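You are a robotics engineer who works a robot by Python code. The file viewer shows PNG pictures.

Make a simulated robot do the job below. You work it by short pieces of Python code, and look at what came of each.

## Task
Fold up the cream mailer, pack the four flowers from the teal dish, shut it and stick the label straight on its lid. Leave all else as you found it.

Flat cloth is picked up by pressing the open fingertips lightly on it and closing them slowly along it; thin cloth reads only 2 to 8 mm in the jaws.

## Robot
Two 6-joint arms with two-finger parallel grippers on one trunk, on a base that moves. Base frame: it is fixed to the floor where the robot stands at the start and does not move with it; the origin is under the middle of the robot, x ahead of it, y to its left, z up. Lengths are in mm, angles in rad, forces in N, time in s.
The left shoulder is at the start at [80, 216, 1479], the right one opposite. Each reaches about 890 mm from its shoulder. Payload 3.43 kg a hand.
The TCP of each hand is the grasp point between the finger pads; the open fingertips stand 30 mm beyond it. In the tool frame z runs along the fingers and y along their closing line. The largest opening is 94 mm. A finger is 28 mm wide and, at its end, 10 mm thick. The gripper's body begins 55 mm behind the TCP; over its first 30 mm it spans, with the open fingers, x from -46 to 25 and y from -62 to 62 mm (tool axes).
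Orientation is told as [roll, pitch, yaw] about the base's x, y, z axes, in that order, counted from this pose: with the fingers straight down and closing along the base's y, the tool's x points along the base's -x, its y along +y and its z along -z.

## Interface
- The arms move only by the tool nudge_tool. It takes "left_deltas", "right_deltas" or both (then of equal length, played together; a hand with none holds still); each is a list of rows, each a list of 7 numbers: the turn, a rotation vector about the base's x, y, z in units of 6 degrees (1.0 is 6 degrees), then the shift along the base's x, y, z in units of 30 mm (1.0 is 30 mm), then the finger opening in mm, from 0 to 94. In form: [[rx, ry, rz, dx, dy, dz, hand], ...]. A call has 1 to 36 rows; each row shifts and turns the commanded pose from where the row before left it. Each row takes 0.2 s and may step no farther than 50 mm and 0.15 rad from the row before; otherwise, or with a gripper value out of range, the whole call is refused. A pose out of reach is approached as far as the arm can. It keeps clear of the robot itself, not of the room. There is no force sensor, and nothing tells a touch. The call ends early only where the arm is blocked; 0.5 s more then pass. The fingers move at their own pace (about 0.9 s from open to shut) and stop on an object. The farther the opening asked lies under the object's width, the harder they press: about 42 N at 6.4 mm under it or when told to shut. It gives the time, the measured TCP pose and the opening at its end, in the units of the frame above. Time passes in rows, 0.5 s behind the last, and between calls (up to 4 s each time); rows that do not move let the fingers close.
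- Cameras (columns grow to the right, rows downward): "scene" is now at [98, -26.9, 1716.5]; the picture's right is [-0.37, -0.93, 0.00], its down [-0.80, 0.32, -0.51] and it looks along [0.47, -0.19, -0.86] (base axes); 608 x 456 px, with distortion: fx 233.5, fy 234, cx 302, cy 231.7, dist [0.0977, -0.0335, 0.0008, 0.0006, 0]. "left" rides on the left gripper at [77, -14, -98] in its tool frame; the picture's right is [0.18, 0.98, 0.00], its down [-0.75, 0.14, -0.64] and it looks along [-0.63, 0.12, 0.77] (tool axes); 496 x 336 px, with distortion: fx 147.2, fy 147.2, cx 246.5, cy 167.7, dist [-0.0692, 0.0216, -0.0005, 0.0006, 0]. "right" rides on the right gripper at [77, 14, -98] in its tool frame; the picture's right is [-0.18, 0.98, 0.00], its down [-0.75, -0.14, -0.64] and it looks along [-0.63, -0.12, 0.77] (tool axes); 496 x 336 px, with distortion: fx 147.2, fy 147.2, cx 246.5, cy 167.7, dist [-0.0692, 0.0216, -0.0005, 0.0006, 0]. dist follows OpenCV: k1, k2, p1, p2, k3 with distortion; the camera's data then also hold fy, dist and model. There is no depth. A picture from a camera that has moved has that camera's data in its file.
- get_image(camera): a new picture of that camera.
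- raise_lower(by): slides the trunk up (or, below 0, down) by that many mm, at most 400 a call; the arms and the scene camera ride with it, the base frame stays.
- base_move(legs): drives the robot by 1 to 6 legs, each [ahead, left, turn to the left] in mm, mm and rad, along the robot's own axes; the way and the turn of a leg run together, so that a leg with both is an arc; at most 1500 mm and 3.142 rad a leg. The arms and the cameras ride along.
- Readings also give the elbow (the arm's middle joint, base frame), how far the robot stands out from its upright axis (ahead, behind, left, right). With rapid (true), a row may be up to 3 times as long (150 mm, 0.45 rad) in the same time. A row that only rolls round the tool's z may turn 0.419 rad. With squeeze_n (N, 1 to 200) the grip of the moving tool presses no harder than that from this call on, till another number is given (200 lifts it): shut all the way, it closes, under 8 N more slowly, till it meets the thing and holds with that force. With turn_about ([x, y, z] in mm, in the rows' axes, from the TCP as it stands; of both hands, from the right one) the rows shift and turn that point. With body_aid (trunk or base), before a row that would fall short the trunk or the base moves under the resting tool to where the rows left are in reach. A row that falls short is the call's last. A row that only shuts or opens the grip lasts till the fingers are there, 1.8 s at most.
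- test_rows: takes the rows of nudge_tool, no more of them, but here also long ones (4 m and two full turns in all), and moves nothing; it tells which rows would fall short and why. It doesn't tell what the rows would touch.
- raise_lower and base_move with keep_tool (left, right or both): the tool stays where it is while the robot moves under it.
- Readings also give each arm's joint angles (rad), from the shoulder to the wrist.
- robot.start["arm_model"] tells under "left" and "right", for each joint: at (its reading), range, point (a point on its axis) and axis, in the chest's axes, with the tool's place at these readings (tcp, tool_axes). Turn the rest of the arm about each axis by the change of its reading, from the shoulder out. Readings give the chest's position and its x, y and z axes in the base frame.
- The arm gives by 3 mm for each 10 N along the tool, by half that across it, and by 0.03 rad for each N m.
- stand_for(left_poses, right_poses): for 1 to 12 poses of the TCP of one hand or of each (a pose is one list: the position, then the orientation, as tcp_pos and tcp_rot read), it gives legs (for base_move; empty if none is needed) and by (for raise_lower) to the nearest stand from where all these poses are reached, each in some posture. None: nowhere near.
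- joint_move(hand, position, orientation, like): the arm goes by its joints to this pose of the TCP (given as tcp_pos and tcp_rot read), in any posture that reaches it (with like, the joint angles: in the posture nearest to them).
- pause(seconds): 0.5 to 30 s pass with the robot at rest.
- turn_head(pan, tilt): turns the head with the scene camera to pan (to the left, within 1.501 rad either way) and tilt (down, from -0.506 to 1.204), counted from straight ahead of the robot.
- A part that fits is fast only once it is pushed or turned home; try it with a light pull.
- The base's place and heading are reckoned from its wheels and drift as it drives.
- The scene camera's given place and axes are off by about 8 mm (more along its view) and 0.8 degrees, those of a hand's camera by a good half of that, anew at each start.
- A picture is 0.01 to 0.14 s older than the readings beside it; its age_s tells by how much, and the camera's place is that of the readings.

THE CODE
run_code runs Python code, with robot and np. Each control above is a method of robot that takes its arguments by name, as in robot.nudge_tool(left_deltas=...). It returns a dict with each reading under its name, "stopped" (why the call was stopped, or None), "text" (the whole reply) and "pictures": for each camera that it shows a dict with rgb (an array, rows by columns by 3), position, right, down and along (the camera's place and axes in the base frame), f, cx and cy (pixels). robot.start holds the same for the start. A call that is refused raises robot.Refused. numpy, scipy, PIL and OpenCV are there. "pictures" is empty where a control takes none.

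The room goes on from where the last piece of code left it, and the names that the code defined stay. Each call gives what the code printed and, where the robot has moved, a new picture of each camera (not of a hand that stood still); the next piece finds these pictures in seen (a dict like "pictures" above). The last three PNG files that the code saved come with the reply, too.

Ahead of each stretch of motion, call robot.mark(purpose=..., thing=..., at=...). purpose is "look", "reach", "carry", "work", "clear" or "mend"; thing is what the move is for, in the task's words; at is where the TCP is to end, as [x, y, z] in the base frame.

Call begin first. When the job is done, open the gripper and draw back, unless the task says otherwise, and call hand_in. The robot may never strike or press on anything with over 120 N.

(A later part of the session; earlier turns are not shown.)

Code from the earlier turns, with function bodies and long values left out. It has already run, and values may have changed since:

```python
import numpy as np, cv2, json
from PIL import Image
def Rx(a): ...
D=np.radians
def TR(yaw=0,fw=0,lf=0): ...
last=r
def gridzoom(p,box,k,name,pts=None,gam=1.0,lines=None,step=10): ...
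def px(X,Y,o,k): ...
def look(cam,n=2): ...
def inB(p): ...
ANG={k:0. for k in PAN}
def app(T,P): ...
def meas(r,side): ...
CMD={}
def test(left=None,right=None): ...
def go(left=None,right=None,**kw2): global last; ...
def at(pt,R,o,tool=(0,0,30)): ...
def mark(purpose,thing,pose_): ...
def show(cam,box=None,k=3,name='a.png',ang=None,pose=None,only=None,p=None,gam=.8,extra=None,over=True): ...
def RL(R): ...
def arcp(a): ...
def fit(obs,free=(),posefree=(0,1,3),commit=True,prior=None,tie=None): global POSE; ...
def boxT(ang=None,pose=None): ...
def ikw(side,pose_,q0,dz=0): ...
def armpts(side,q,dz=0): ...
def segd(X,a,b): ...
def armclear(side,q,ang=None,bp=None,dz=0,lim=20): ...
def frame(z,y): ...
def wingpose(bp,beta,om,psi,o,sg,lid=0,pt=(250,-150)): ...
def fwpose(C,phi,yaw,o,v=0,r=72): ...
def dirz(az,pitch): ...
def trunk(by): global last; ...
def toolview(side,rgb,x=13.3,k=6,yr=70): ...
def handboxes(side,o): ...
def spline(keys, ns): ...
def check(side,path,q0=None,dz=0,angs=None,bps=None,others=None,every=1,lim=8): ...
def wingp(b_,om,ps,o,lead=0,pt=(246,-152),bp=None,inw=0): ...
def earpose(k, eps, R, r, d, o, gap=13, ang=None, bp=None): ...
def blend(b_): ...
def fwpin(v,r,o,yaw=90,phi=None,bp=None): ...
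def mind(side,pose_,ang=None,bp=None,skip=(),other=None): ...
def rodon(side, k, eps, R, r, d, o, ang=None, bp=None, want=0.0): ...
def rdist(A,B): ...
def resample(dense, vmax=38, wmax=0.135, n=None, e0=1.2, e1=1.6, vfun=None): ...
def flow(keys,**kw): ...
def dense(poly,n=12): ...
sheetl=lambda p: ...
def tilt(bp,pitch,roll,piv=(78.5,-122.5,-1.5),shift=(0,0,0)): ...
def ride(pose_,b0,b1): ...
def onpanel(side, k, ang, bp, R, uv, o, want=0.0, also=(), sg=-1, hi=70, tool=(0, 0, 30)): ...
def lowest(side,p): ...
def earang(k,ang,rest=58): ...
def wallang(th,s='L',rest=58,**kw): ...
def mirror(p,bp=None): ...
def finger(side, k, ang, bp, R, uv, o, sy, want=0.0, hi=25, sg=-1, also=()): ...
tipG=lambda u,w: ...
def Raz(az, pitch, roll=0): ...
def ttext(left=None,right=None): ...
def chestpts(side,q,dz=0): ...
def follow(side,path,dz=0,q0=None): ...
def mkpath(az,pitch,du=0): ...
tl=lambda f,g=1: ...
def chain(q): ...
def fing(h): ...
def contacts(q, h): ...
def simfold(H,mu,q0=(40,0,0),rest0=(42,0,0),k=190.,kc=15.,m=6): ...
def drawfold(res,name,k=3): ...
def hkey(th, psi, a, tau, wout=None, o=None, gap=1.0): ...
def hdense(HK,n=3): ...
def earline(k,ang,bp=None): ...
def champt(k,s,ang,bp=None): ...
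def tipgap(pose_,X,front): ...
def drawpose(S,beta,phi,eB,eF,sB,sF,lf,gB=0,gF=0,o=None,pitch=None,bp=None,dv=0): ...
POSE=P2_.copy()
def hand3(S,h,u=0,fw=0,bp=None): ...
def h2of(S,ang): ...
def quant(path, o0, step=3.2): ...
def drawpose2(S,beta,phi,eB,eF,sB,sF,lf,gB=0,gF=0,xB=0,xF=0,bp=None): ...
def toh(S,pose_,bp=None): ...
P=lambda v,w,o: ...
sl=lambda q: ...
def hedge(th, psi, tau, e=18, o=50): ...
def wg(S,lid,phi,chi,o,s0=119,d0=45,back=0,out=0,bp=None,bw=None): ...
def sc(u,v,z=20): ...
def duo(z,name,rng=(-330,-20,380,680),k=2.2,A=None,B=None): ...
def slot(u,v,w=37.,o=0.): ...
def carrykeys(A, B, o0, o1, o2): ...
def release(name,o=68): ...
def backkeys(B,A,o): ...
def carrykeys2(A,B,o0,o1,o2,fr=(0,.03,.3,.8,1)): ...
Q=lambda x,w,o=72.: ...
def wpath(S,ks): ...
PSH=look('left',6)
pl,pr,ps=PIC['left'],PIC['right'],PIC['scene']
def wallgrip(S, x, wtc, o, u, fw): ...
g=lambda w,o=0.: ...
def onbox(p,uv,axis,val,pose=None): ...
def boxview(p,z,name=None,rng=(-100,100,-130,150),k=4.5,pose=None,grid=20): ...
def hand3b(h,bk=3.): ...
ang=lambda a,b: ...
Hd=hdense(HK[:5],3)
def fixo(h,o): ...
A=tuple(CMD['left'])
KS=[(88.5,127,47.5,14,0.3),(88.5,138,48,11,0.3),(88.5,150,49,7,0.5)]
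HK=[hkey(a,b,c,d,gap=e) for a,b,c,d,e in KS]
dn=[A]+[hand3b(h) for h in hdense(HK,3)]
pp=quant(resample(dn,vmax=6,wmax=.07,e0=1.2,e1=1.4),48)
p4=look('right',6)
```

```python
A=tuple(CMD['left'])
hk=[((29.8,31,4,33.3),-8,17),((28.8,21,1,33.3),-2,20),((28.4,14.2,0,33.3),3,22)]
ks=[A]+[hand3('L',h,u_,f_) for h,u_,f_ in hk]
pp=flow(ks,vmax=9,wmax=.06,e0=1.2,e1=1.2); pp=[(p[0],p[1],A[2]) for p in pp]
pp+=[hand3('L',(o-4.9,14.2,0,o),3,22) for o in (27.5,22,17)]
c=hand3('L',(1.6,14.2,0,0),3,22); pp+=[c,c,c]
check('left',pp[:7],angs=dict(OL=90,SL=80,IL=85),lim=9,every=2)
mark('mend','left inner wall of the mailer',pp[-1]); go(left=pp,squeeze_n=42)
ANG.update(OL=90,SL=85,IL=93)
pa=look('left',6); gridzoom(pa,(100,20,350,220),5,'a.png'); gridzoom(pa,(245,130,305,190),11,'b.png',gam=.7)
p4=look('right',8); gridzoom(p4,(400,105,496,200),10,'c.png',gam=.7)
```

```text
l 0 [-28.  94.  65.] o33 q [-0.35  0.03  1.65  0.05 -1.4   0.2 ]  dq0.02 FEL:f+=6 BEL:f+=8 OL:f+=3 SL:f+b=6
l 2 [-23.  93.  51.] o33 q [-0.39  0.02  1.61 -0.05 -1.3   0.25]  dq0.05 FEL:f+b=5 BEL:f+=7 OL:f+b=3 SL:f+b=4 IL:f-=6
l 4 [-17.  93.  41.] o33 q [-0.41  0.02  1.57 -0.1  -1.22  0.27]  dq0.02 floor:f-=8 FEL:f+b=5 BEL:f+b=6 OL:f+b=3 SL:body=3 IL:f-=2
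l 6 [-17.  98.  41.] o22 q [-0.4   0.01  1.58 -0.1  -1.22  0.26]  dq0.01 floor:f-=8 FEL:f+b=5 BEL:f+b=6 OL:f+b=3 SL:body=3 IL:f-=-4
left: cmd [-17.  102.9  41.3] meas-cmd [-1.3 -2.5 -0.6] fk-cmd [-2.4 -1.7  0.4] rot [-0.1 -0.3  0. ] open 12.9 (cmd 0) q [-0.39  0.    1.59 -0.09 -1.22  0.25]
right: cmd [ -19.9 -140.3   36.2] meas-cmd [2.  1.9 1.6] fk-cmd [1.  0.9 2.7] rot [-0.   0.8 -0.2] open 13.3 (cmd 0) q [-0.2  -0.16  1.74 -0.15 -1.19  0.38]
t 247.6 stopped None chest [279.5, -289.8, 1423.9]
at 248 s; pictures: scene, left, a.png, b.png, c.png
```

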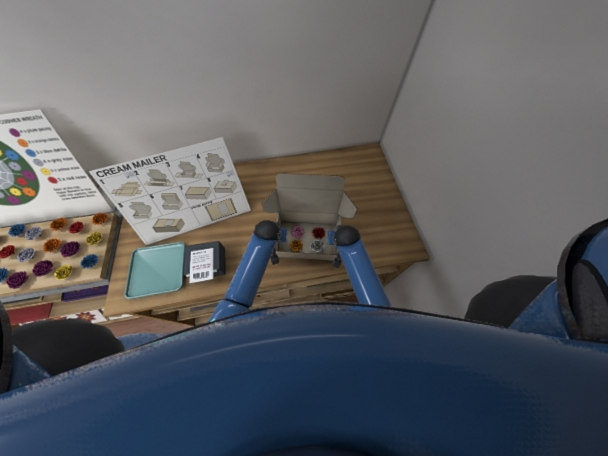

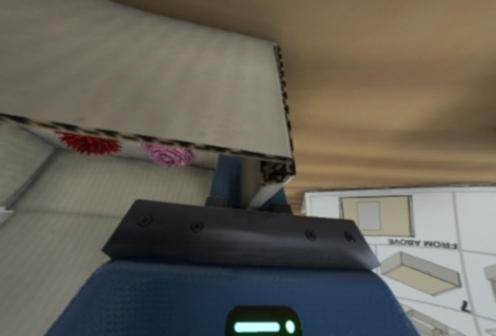

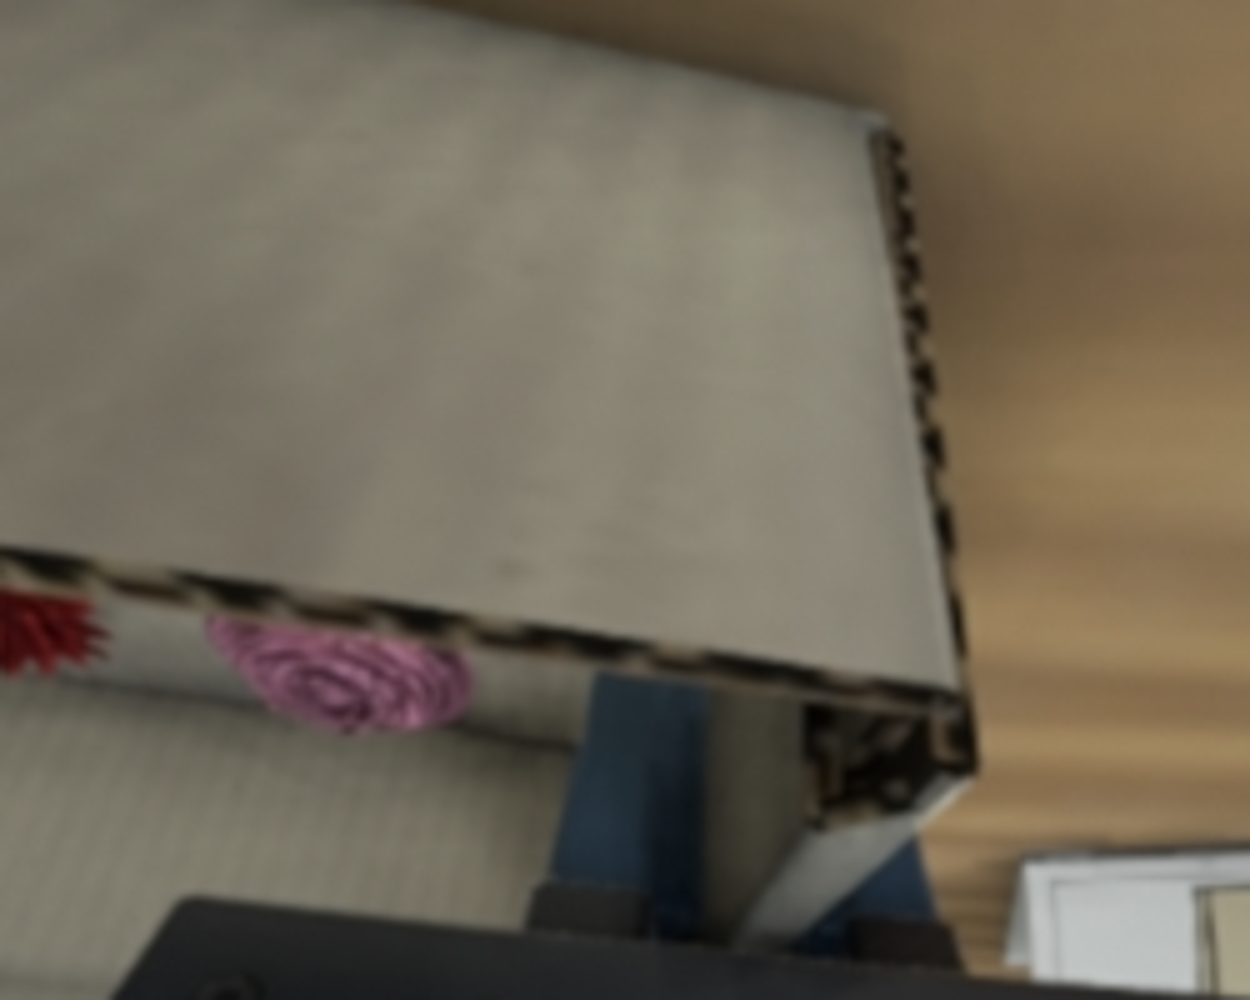

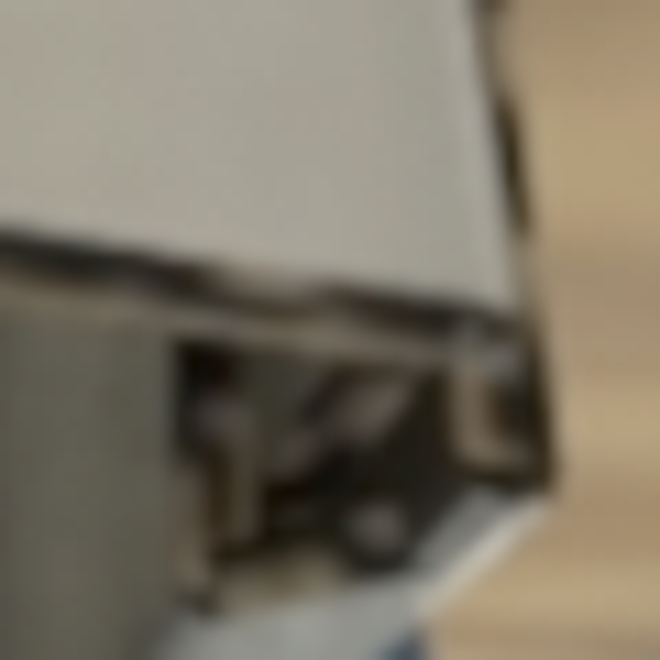

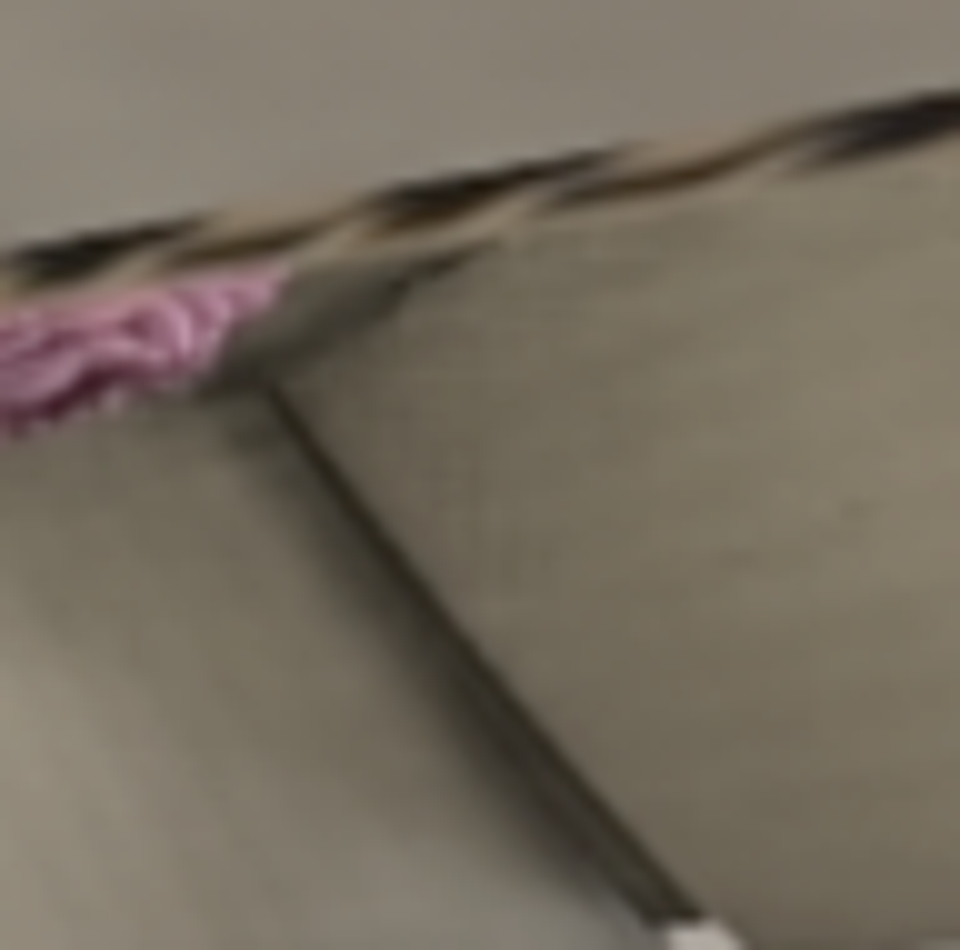

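```python
gl=lambda w,o=0.,f=24,x=4.0:wallgrip('L',x,w,o,3,f)
pp=[gl(9,0.,22),gl(8,17.5,22),gl(6,17.5,23),gl(2,17.5),gl(-2,17.5),gl(-2,17.5)]
mark('mend','left side wall of the mailer',pp[-1]); go(left=pp,squeeze_n=20)
pb=look('left',6); 
Image.fromarray(np.hstack([gridzoom(pa,(245,140,305,200),11,None,gam=.7),gridzoom(pb,(245,140,305,200),11,None,gam=.7)])).save('a.png')
p5=look('right',8); gridzoom(p5,(400,105,496,200),10,'c.png',gam=.7); print(meas(last,'left')[0])
```

```text
left: cmd [-18.  100.5  25.4] meas-cmd [ 0.   0.6 13.2] fk-cmd [-0.5  0.8 12.4] rot [-0.3  1.4 -0.1] open 22.6 (cmd 18) q [-0.39  0.    1.57 -0.09 -1.19  0.25]
right: cmd [ -19.9 -140.3   36.2] meas-cmd [0.5 0.6 3. ] fk-cmd [0.5 0.5 3.6] rot [ 0.   1.  -0.5] open 13.3 (cmd 0) q [-0.2  -0.16  1.74 -0.15 -1.19  0.39]
t 249.7 stopped None chest [277.5, -289.7, 1424.4]
[-17.97390389 101.1244265   38.56865486]
at 250 s; pictures: scene, left, a.png, c.png
```

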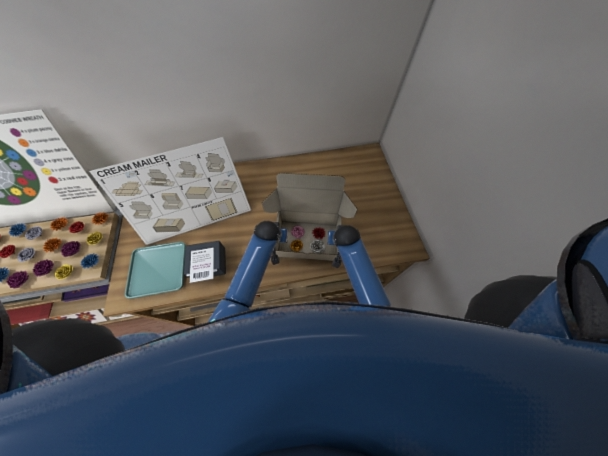

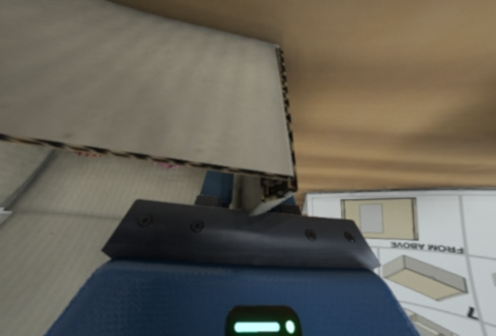

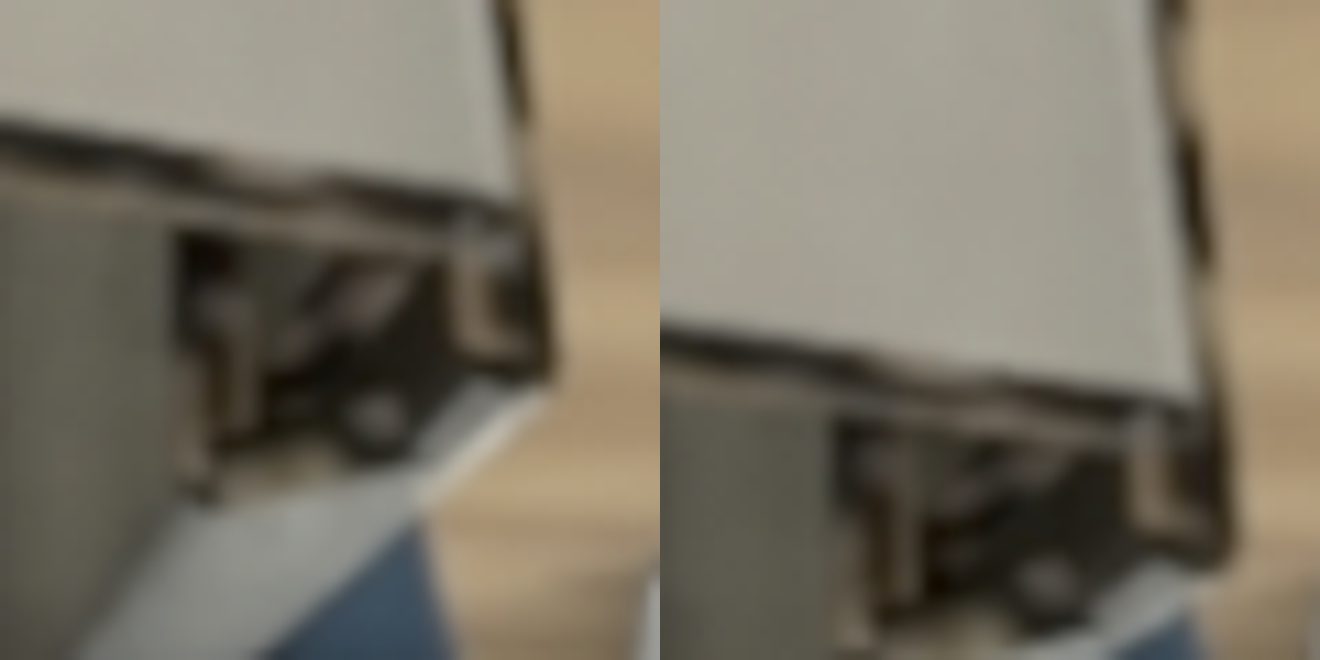

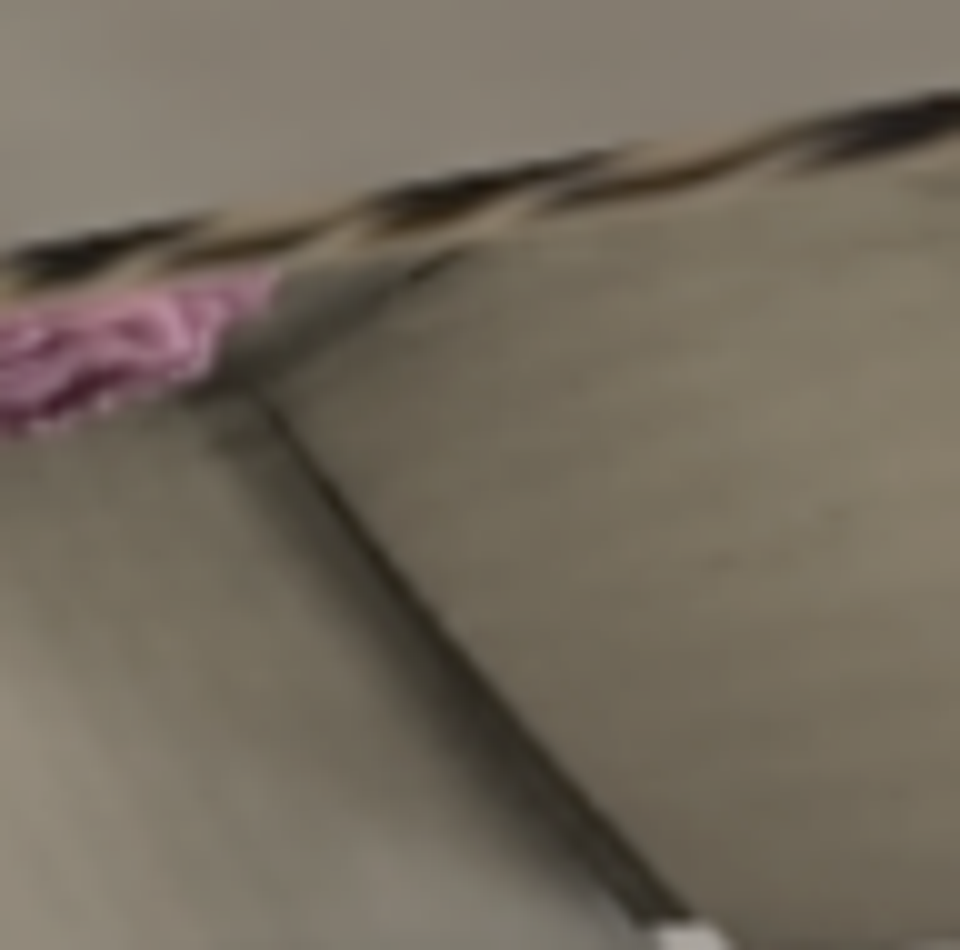

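```python
pb=look('left',8)
Image.fromarray(np.hstack([gridzoom(pa,(240,150,305,215),10,None,gam=.7),gridzoom(pb,(240,155,305,220),10,None,gam=.7)])).save('a.png')
gridzoom(pb,(190,20,330,230),5,'b.png',gam=.7)
ps=look('scene',8); gridzoom(ps,(262,212,352,268),13,'c.png',gam=.7)
```

```text
at 250 s; pictures: a.png, b.png, c.png
```

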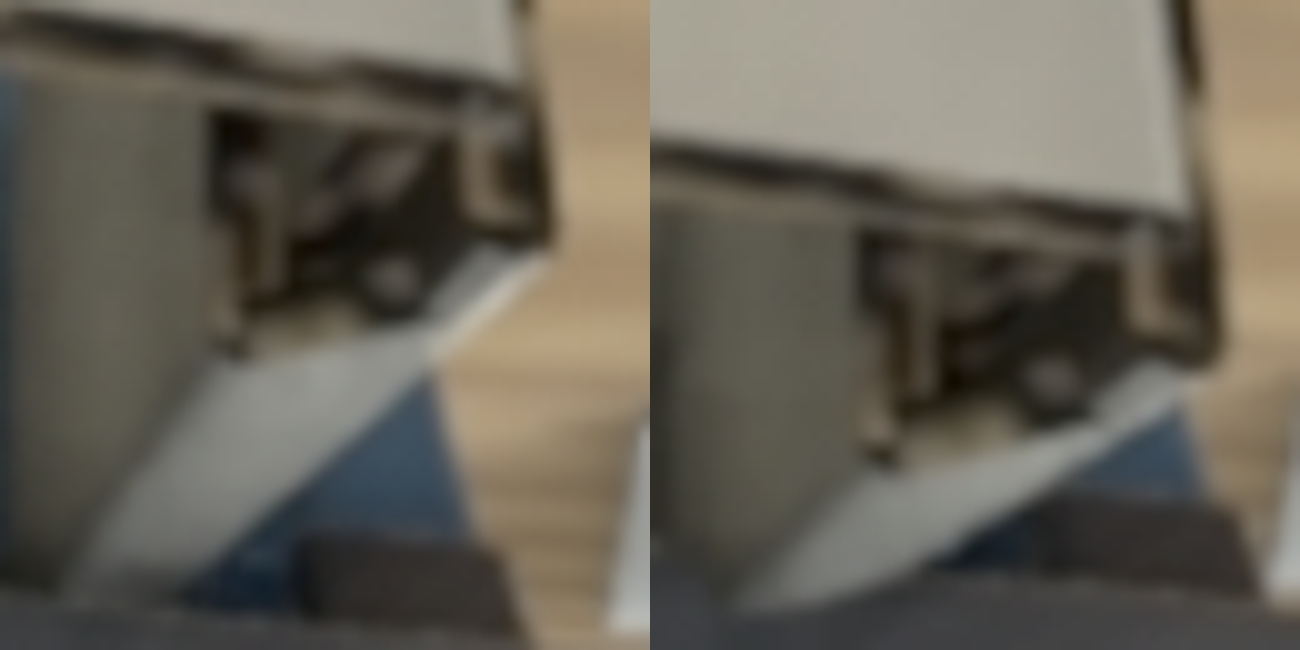

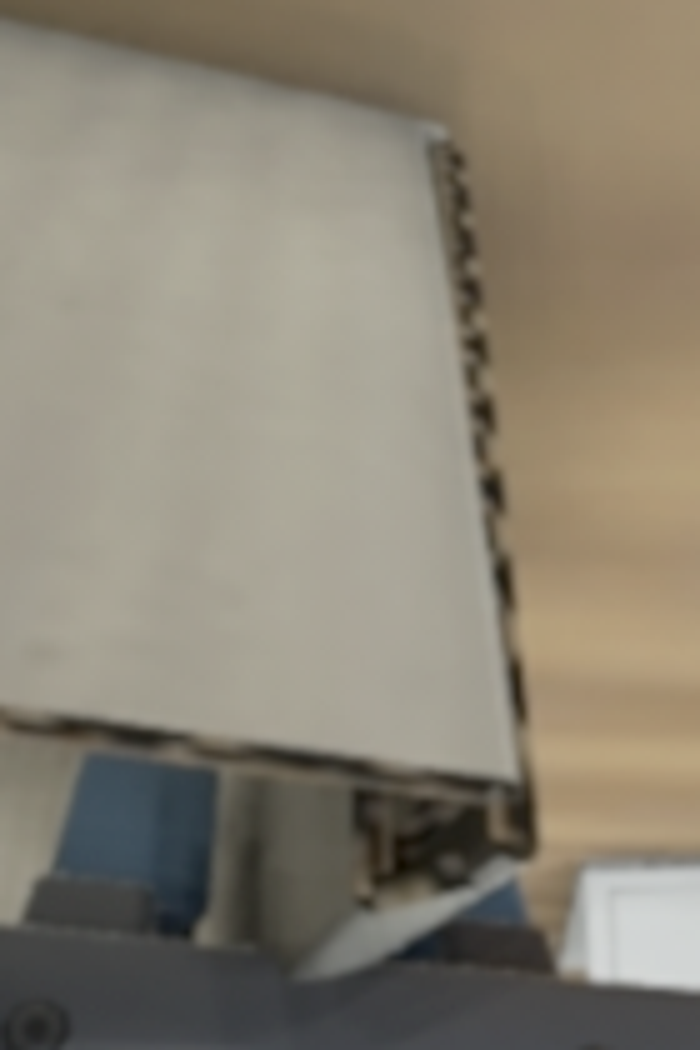

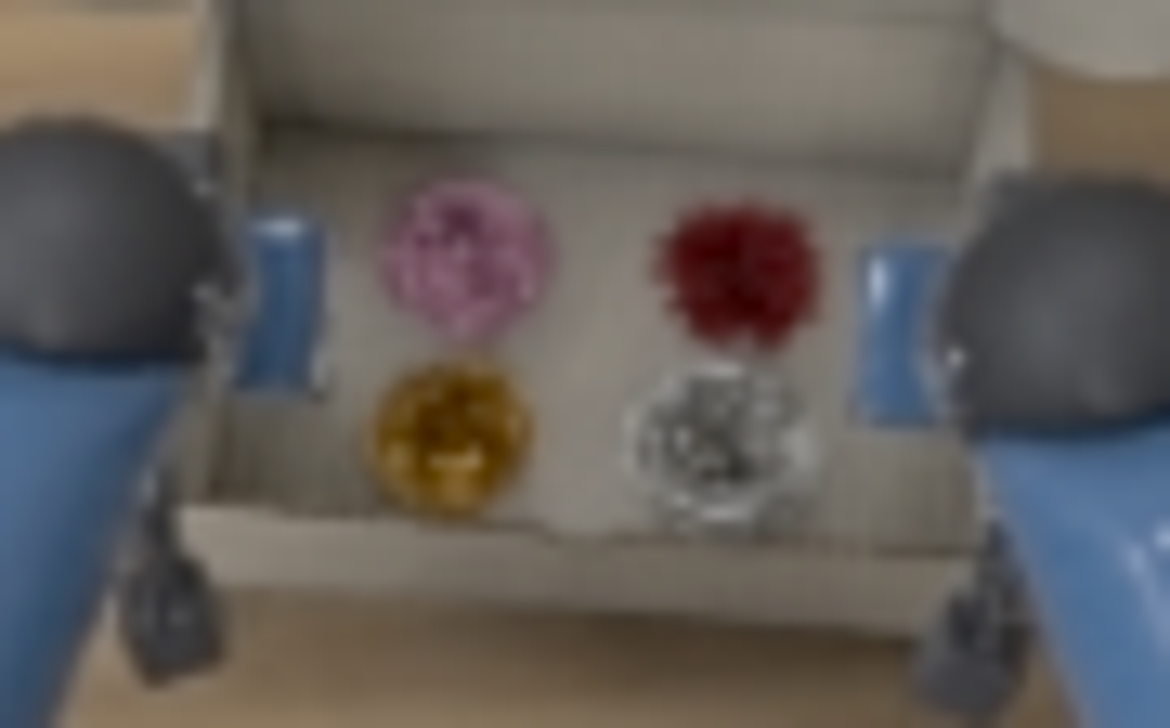

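```python
a=boxview(pr,1.5,rng=(-85,85,90,140),k=6,grid=10,pose=[-11,-18.8,0,-1.3])
b=boxview(PSH,1.5,rng=(-85,85,90,140),k=6,grid=10,pose=[-10.1,-18.4,0,-1.4])
p5=look('right',12); c=boxview(p5,1.5,rng=(-85,85,90,140),k=6,grid=10)
d=boxview(p4,1.5,rng=(-85,85,90,140),k=6,grid=10)
Image.fromarray(np.clip((np.hstack([a,b,c,d])/255.)**.6*255,0,255).astype(np.uint8)).save('a.png')
print(inB(pr)['position'],inB(p5)['position'])
gridzoom(pr,(305,70,405,140),12,'b.png',gam=.6)
```

```text
[ -52.19989181 -228.30482605  257.51650832] [-131.94306977 -120.22212452   96.28200007]
at 250 s; pictures: a.png, b.png
```

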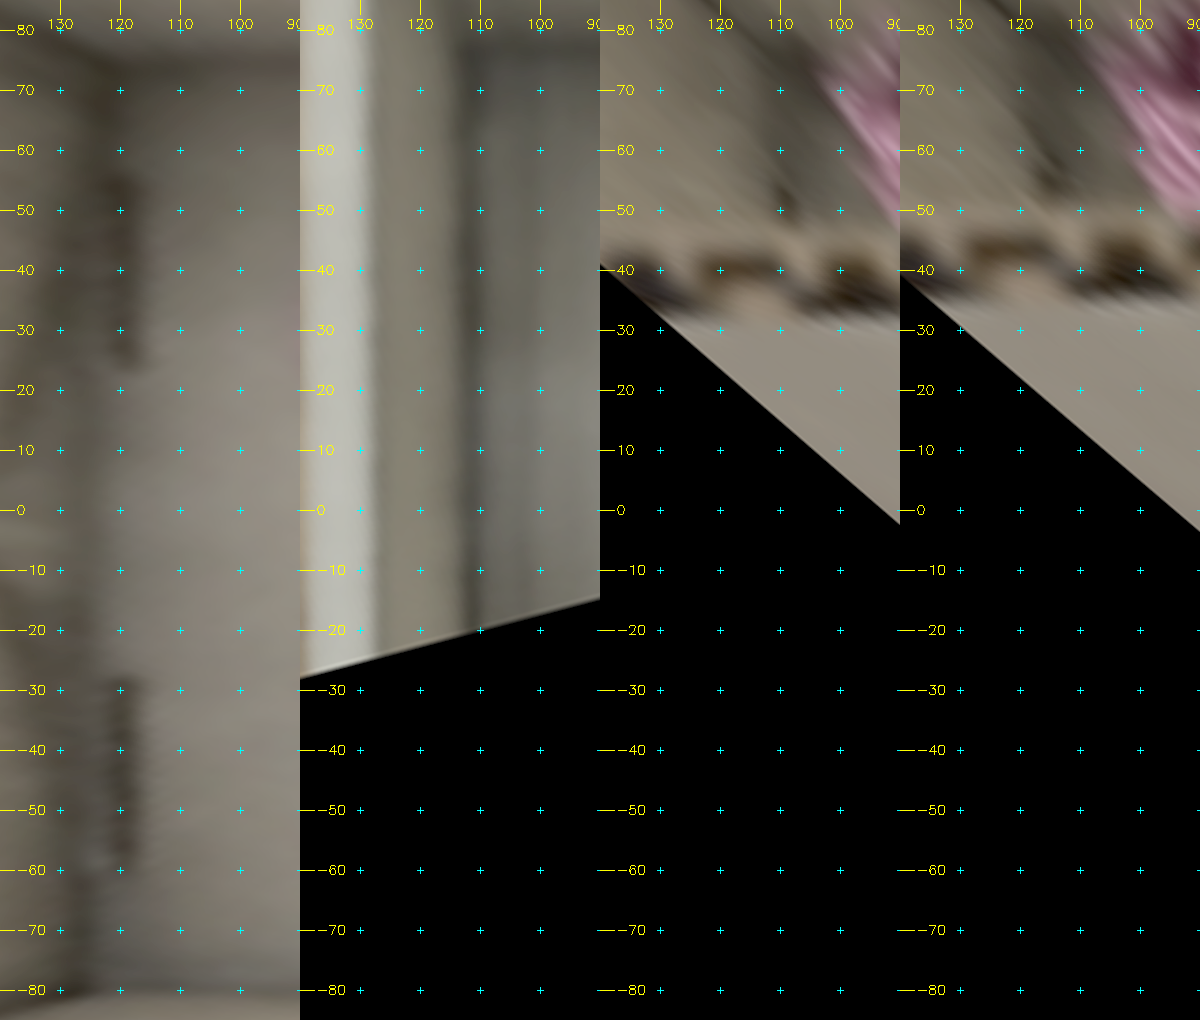

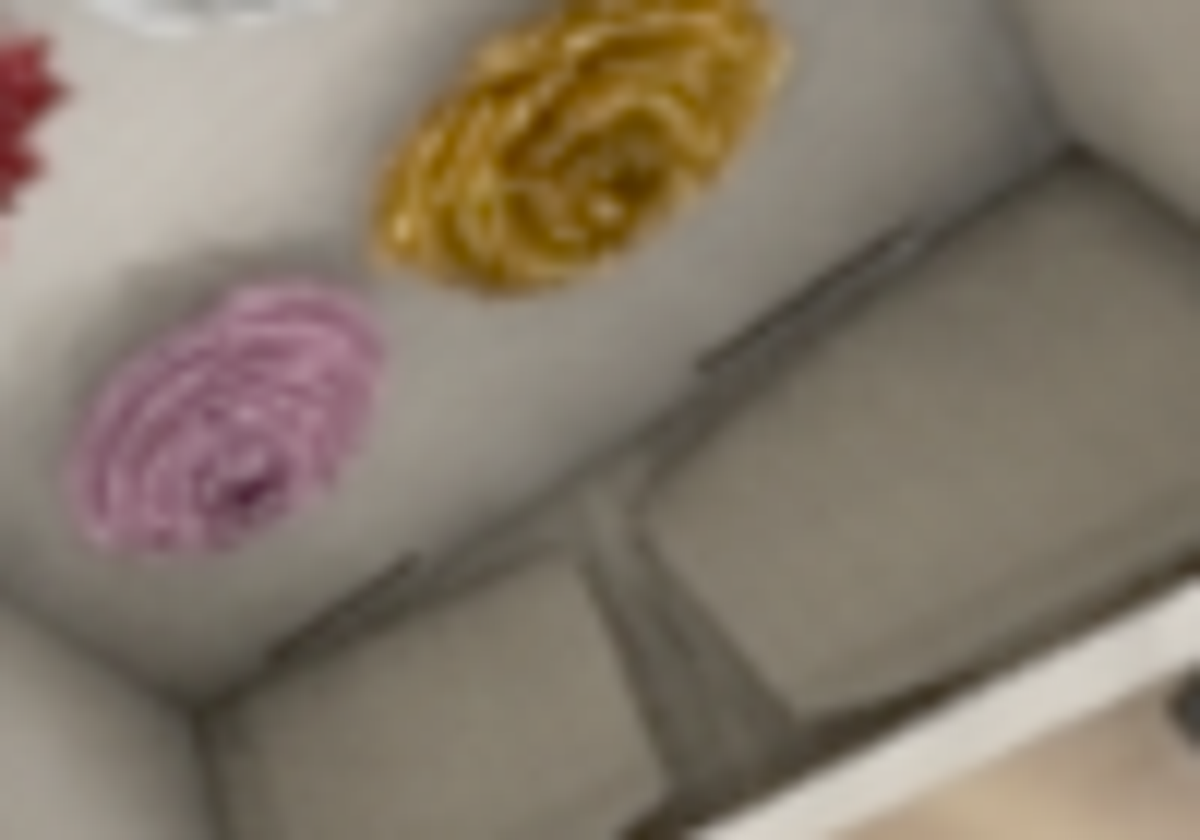

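```python
for p_,o_,L in ((pa,(240,150),[(425,335),(222,366),(553,250),(208,110),(450,85),(10,15)]),(pb,(240,155),[(450,432),(222,474),(572,368),(208,230),(530,218),(10,147)])):
    print(inB(p_)['position'].round(1))
    for xy,uu in zip(L,(-76,-76,-80,-76,-86,-86)): print(xy,onbox(p_,px(*xy,o_,10),0,uu).round(1))
pr2=look('right',10)
Image.fromarray(np.hstack([gridzoom(pr2,(185,135,245,195),11,None,gam=.6),gridzoom(pb,(245,160,305,220),11,None,gam=.5)])).save('a.png')
```

```text
[-119.5   90.8   95. ]
(425, 335) [-76.  121.8  79.5]
(222, 366) [-76.  116.2  81.1]
(553, 250) [-80.  123.6  78.6]
(208, 110) [-76.  115.7  73.5]
(450, 85) [-86.  118.4  78.3]
(10, 15) [-86.  109.1  78.2]
[-121.3   91.1   90.6]
(450, 432) [-76.  123.   78.7]
(222, 474) [-76.  116.8  80.5]
(572, 368) [-80.  124.6  78. ]
(208, 230) [-76.  116.2  73.7]
(530, 218) [-86.  120.7  77.1]
(10, 147) [-86.  109.6  77.2]
at 250 s; pictures: a.png
```

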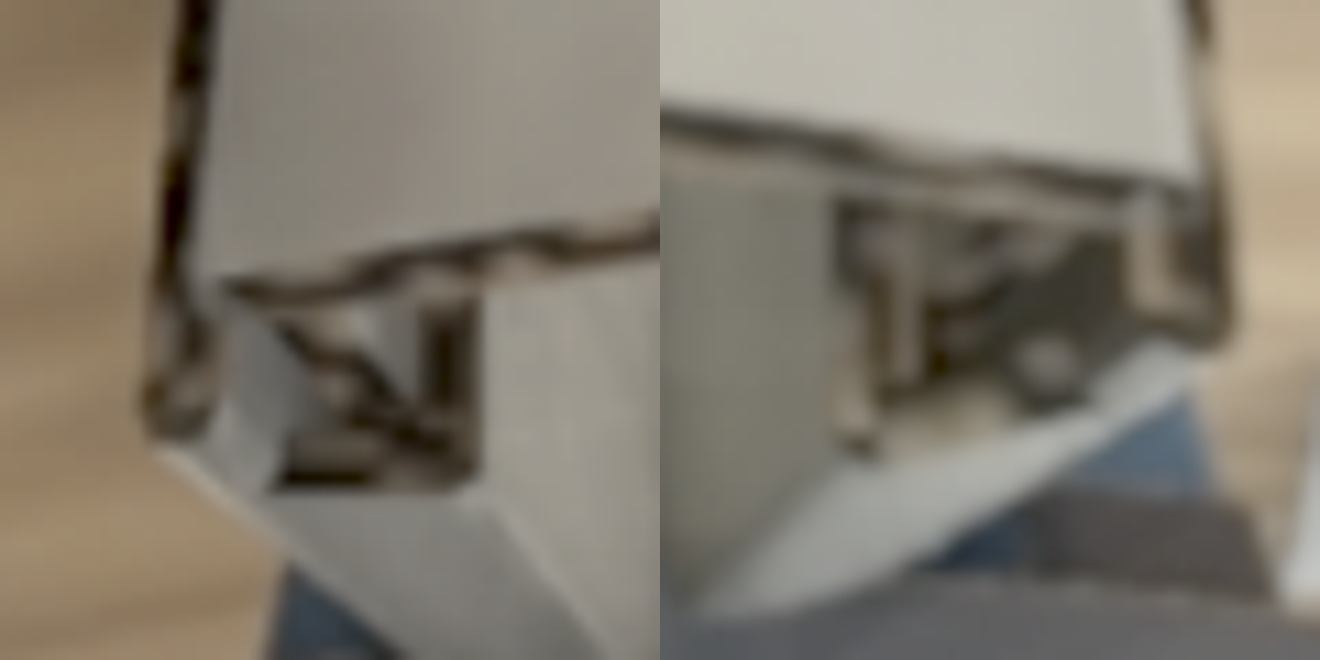

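```python
def wallgrip2(S,x,wtc,o,u,fw,tau):
    sg=1 if S=='L' else -1; p=app(boxT()['floor'],[u,sg*(123.1-x),0]); return at([p[0],p[1],wtc],RL(Rx(D(-sg*tau))@TR(0,fw,0)),o)
gl2=lambda x,w,o,tau:wallgrip2('L',x,w,o,3,24,tau)
pp=[gl2(4,6,26.,0),gl2(0.5,10,26.,-3.5),gl2(-3,10,26.,-7),gl2(-3,10,0.,-7)]
print([p[0].round(1) for p in pp]); test(left=pp)
mark('mend','left inner wall of the mailer',pp[-1]); go(left=pp,squeeze_n=42)
pc=look('left',6); p6=look('right',8)
Image.fromarray(np.hstack([gridzoom(pb,(235,150,310,225),9,None,gam=.6),gridzoom(pc,(235,150,310,225),9,None,gam=.6)])).save('a.png')
Image.fromarray(np.hstack([gridzoom(p5,(410,115,480,205),9,None,gam=.6),gridzoom(p6,(410,115,480,205),9,None,gam=.6)])).save('b.png')
```

```text
[array([-18. , 100.5,  33.4]), array([-18. , 102.3,  37.4]), array([-17.9, 104.1,  37.2]), array([-17.9, 104.1,  37.2])]
left_deltas 4 rows, max step 8.0 mm 0.061 rad
every row is in reach
left: cmd [-17.9 104.1  37.2] meas-cmd [-1.4 -1.   2.1] fk-cmd [-0.1 -1.8  4.6] rot [-2.9  0.7 -0.1] open 15.1 (cmd 0) q [-0.43  0.    1.58 -0.18 -1.21  0.29]
right: cmd [ -19.9 -140.3   36.2] meas-cmd [0.9 0.7 3.5] fk-cmd [2.3 0.5 4.5] rot [ 0.1  0.6 -0.1] open 13.3 (cmd 0) q [-0.2  -0.16  1.74 -0.15 -1.18  0.38]
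t 250.9 stopped None chest [280.1, -289.1, 1424.6]
at 251 s; pictures: scene, left, a.png, b.png
```

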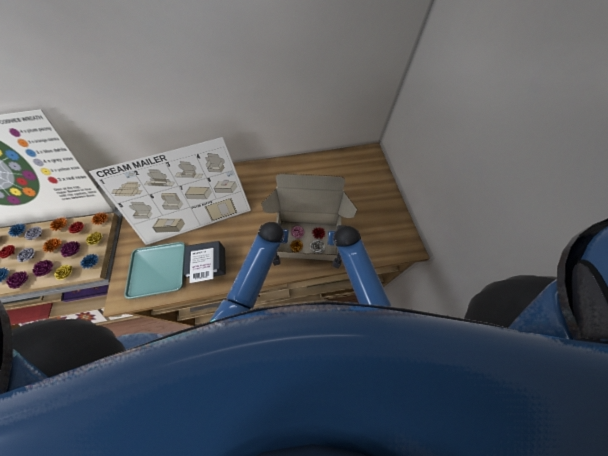

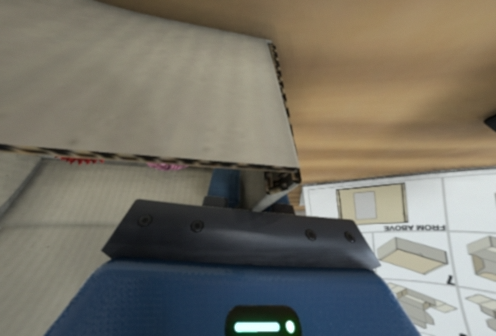

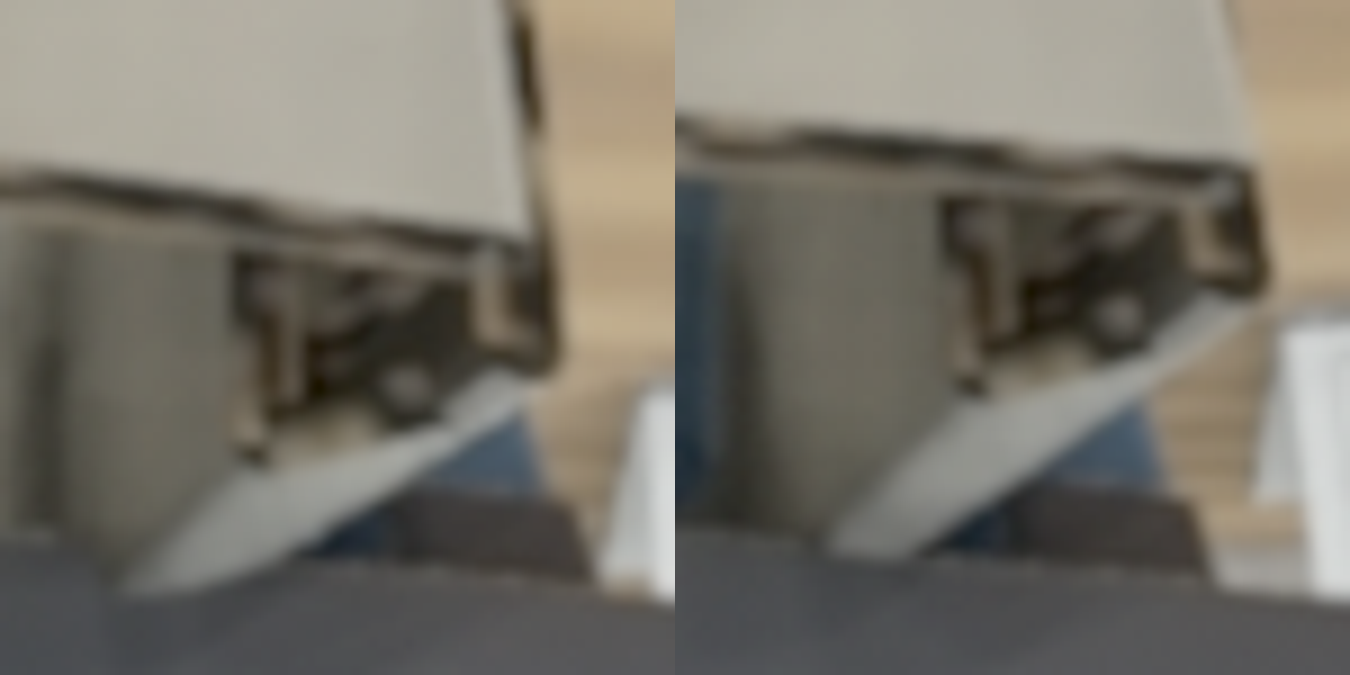

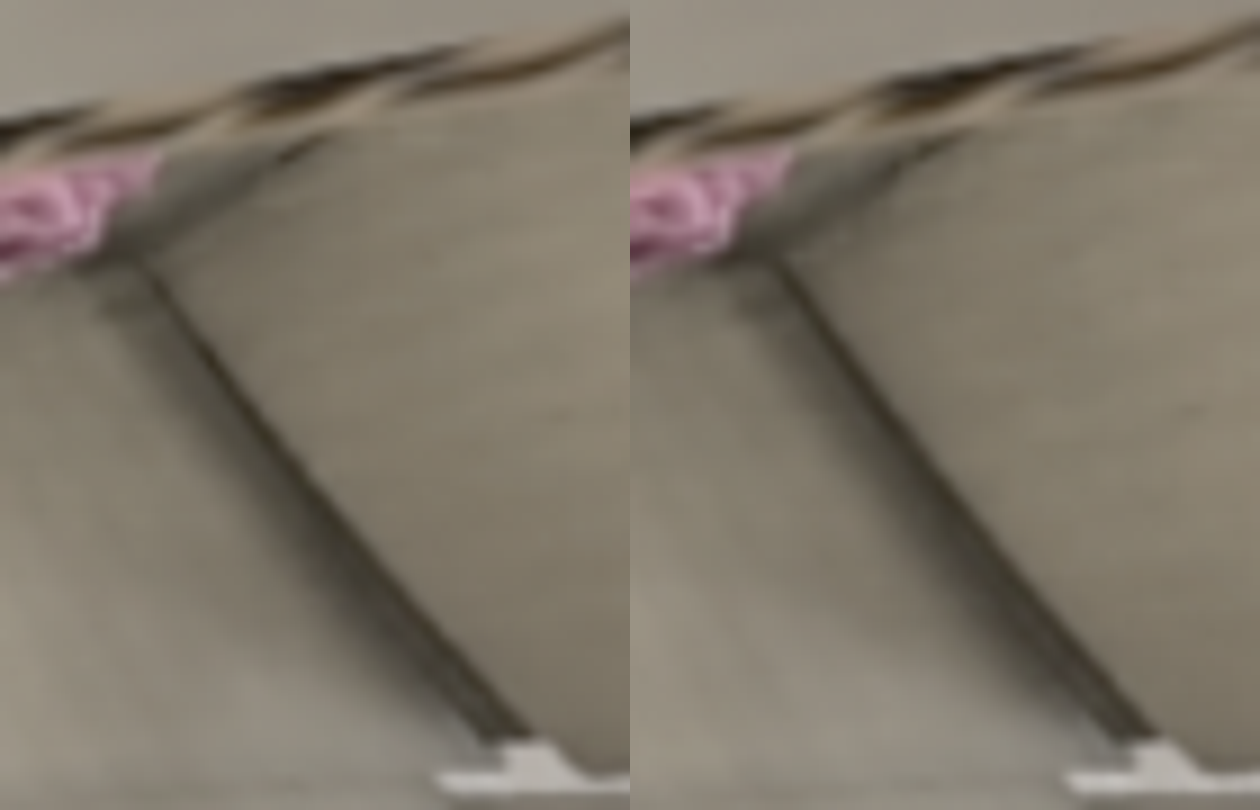

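```python
import inspect
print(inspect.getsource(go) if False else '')
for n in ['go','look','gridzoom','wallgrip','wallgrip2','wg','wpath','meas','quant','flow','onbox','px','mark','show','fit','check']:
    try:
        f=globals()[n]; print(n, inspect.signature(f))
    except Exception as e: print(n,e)
print(meas(last,'left'),meas(last,'right'))
print(CMD)
print(ANG,POSE)
PLa=look('left',4); PRa=look('right',4); PSa=look('scene',4)
gridzoom(PLa,(0,0,496,336),2,'a1.png',lines=False)
gridzoom(PRa,(0,0,496,336),2,'a2.png',lines=False)
gridzoom(PSa,(235,150,415,275),6,'a3.png',lines=False)
```

```text
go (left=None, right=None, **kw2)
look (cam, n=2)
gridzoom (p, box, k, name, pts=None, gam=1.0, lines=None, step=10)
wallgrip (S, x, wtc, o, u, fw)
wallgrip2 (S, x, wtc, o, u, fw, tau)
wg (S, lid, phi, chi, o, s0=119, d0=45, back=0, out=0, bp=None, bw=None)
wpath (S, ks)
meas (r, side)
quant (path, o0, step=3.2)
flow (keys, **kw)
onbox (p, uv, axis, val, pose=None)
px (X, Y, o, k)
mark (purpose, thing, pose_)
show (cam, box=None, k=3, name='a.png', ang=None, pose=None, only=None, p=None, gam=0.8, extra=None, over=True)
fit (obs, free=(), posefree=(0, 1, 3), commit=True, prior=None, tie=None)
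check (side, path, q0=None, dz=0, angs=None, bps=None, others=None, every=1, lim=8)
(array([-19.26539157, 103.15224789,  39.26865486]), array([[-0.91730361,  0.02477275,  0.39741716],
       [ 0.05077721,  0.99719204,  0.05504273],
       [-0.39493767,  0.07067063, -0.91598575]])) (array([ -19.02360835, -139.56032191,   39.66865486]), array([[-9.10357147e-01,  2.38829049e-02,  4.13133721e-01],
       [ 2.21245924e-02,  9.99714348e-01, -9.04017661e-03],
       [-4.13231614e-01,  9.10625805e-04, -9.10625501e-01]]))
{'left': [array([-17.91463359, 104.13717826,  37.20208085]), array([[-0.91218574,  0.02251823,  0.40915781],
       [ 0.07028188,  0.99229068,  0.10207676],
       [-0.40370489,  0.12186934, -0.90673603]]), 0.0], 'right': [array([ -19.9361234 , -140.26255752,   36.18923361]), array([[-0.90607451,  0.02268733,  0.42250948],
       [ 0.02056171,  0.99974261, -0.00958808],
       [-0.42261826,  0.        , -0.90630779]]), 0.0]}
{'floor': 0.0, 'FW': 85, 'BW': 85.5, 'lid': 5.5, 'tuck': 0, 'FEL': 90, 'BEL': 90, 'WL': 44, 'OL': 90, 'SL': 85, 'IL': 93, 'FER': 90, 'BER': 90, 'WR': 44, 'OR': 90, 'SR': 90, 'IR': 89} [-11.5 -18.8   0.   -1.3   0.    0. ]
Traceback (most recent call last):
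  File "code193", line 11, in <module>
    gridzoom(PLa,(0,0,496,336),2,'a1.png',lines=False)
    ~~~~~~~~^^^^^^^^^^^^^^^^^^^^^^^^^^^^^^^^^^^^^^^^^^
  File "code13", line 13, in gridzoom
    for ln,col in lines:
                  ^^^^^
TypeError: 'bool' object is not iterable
at 251 s; pictures: none, as the robot has not moved
```

```python
gridzoom(PLa,(0,0,496,336),2,'a1.png',step=50)
gridzoom(PRa,(0,0,496,336),2,'a2.png',step=50)
gridzoom(PSa,(235,150,415,275),6,'a3.png',step=50)
```

```text
at 251 s; pictures: a1.png, a2.png, a3.png
```

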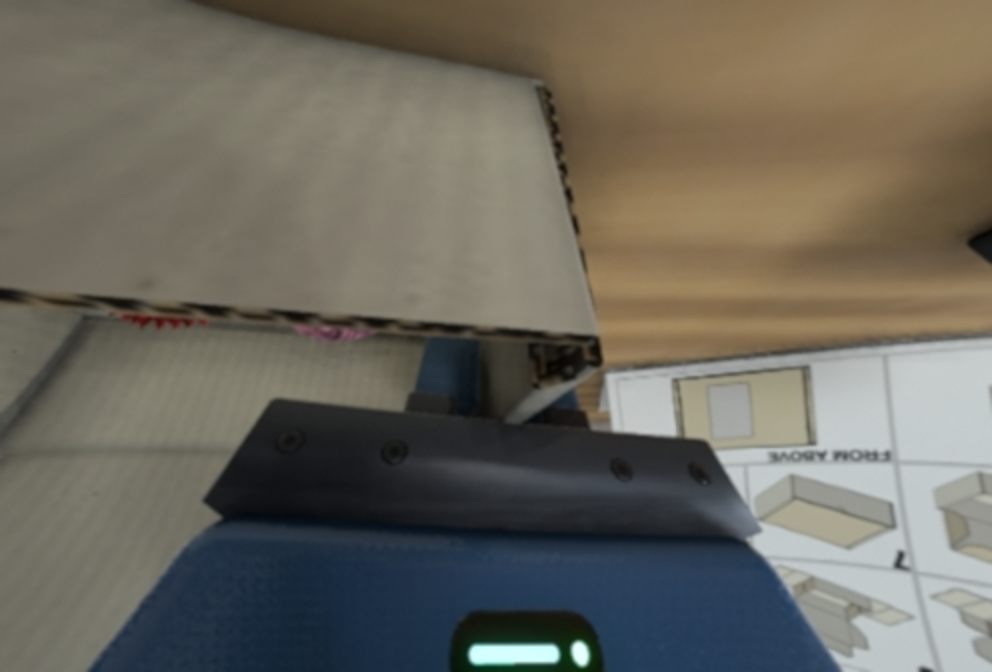

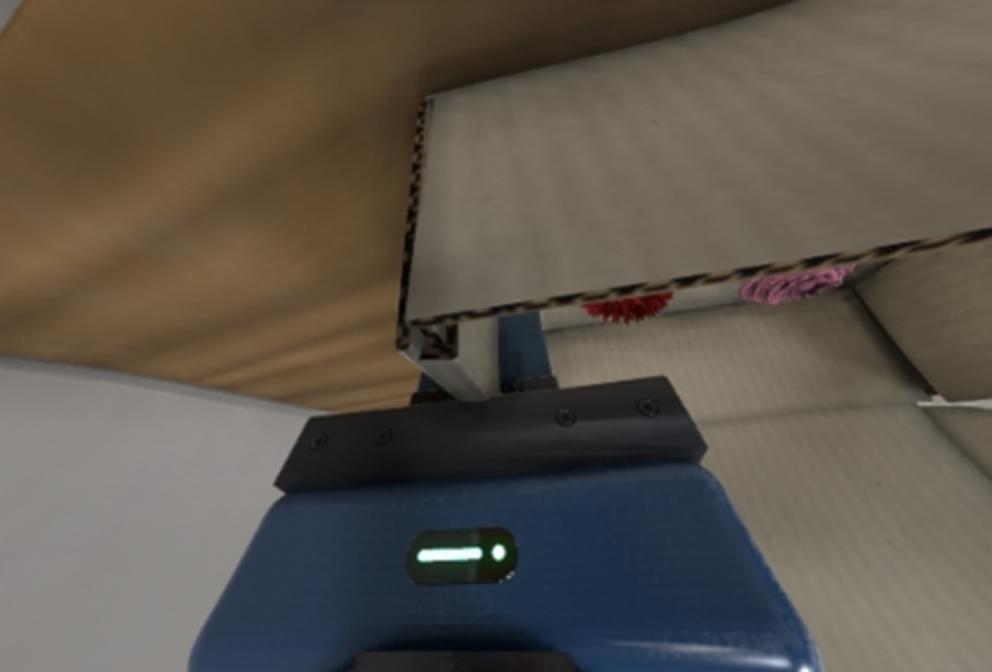

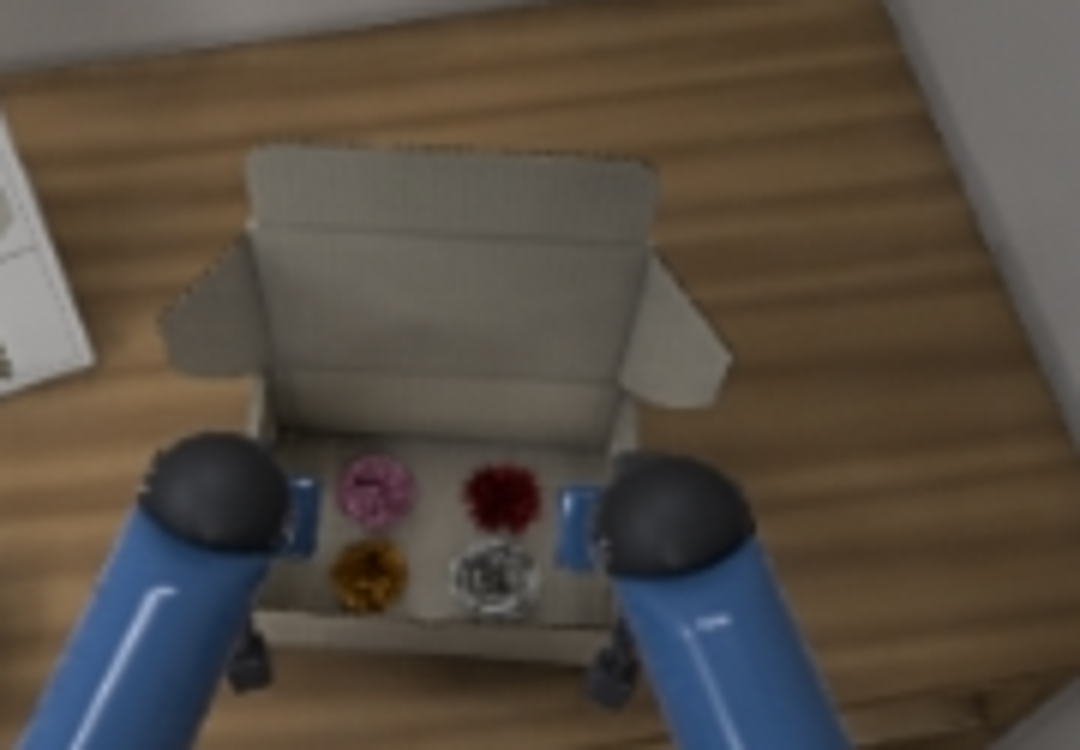

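```python
gridzoom(PLa,(0,140,80,240),8,'a1.png',step=50,gam=0.7)
gridzoom(PRa,(410,115,496,215),8,'a2.png',step=50,gam=0.7)
gridzoom(PLa,(235,150,310,225),10,'a3.png',step=50,gam=0.7)
print(last['text'][:1500])
```

```text
t: 250.9
left_tcp_pos: [711.8, -57.2, 840.1]
left_tcp_rot: [0.077, -0.406, 0.163]
left_opening: 15.1
left_joint angles: [-0.428, 0.002, 0.0, 1.583, -0.182, -1.213, 0.29]
left_elbow: [323.5, -61.4, 1060.4]
right_tcp_pos: [764.6, -294.1, 840.5]
right_tcp_rot: [0.001, -0.426, 0.194]
right_opening: 13.3
right_joint angles: [-0.195, -0.162, 0.0, 1.744, -0.154, -1.182, 0.382]
right_elbow: [411.6, -476.5, 1058.1]
left joints allow a turn about the tool's z of: [3.316, -2.618]
trunk travel left (down, up): [-756.0, 84.0]
robot x, y, heading: [279.6, -292.4, 0.351]
stands out: [512.0, 376.0, 347.0, 368.0]
chest position: [280.1, -289.1, 1424.6]
chest axes: [[0.9392, 0.3434, 0.0007], [-0.3434, 0.9392, -0.0001], [-0.0007, -0.0001, 1.0]]
head pan, tilt: [-0.099, 1.101]
at 251 s; pictures: a1.png, a2.png, a3.png
```

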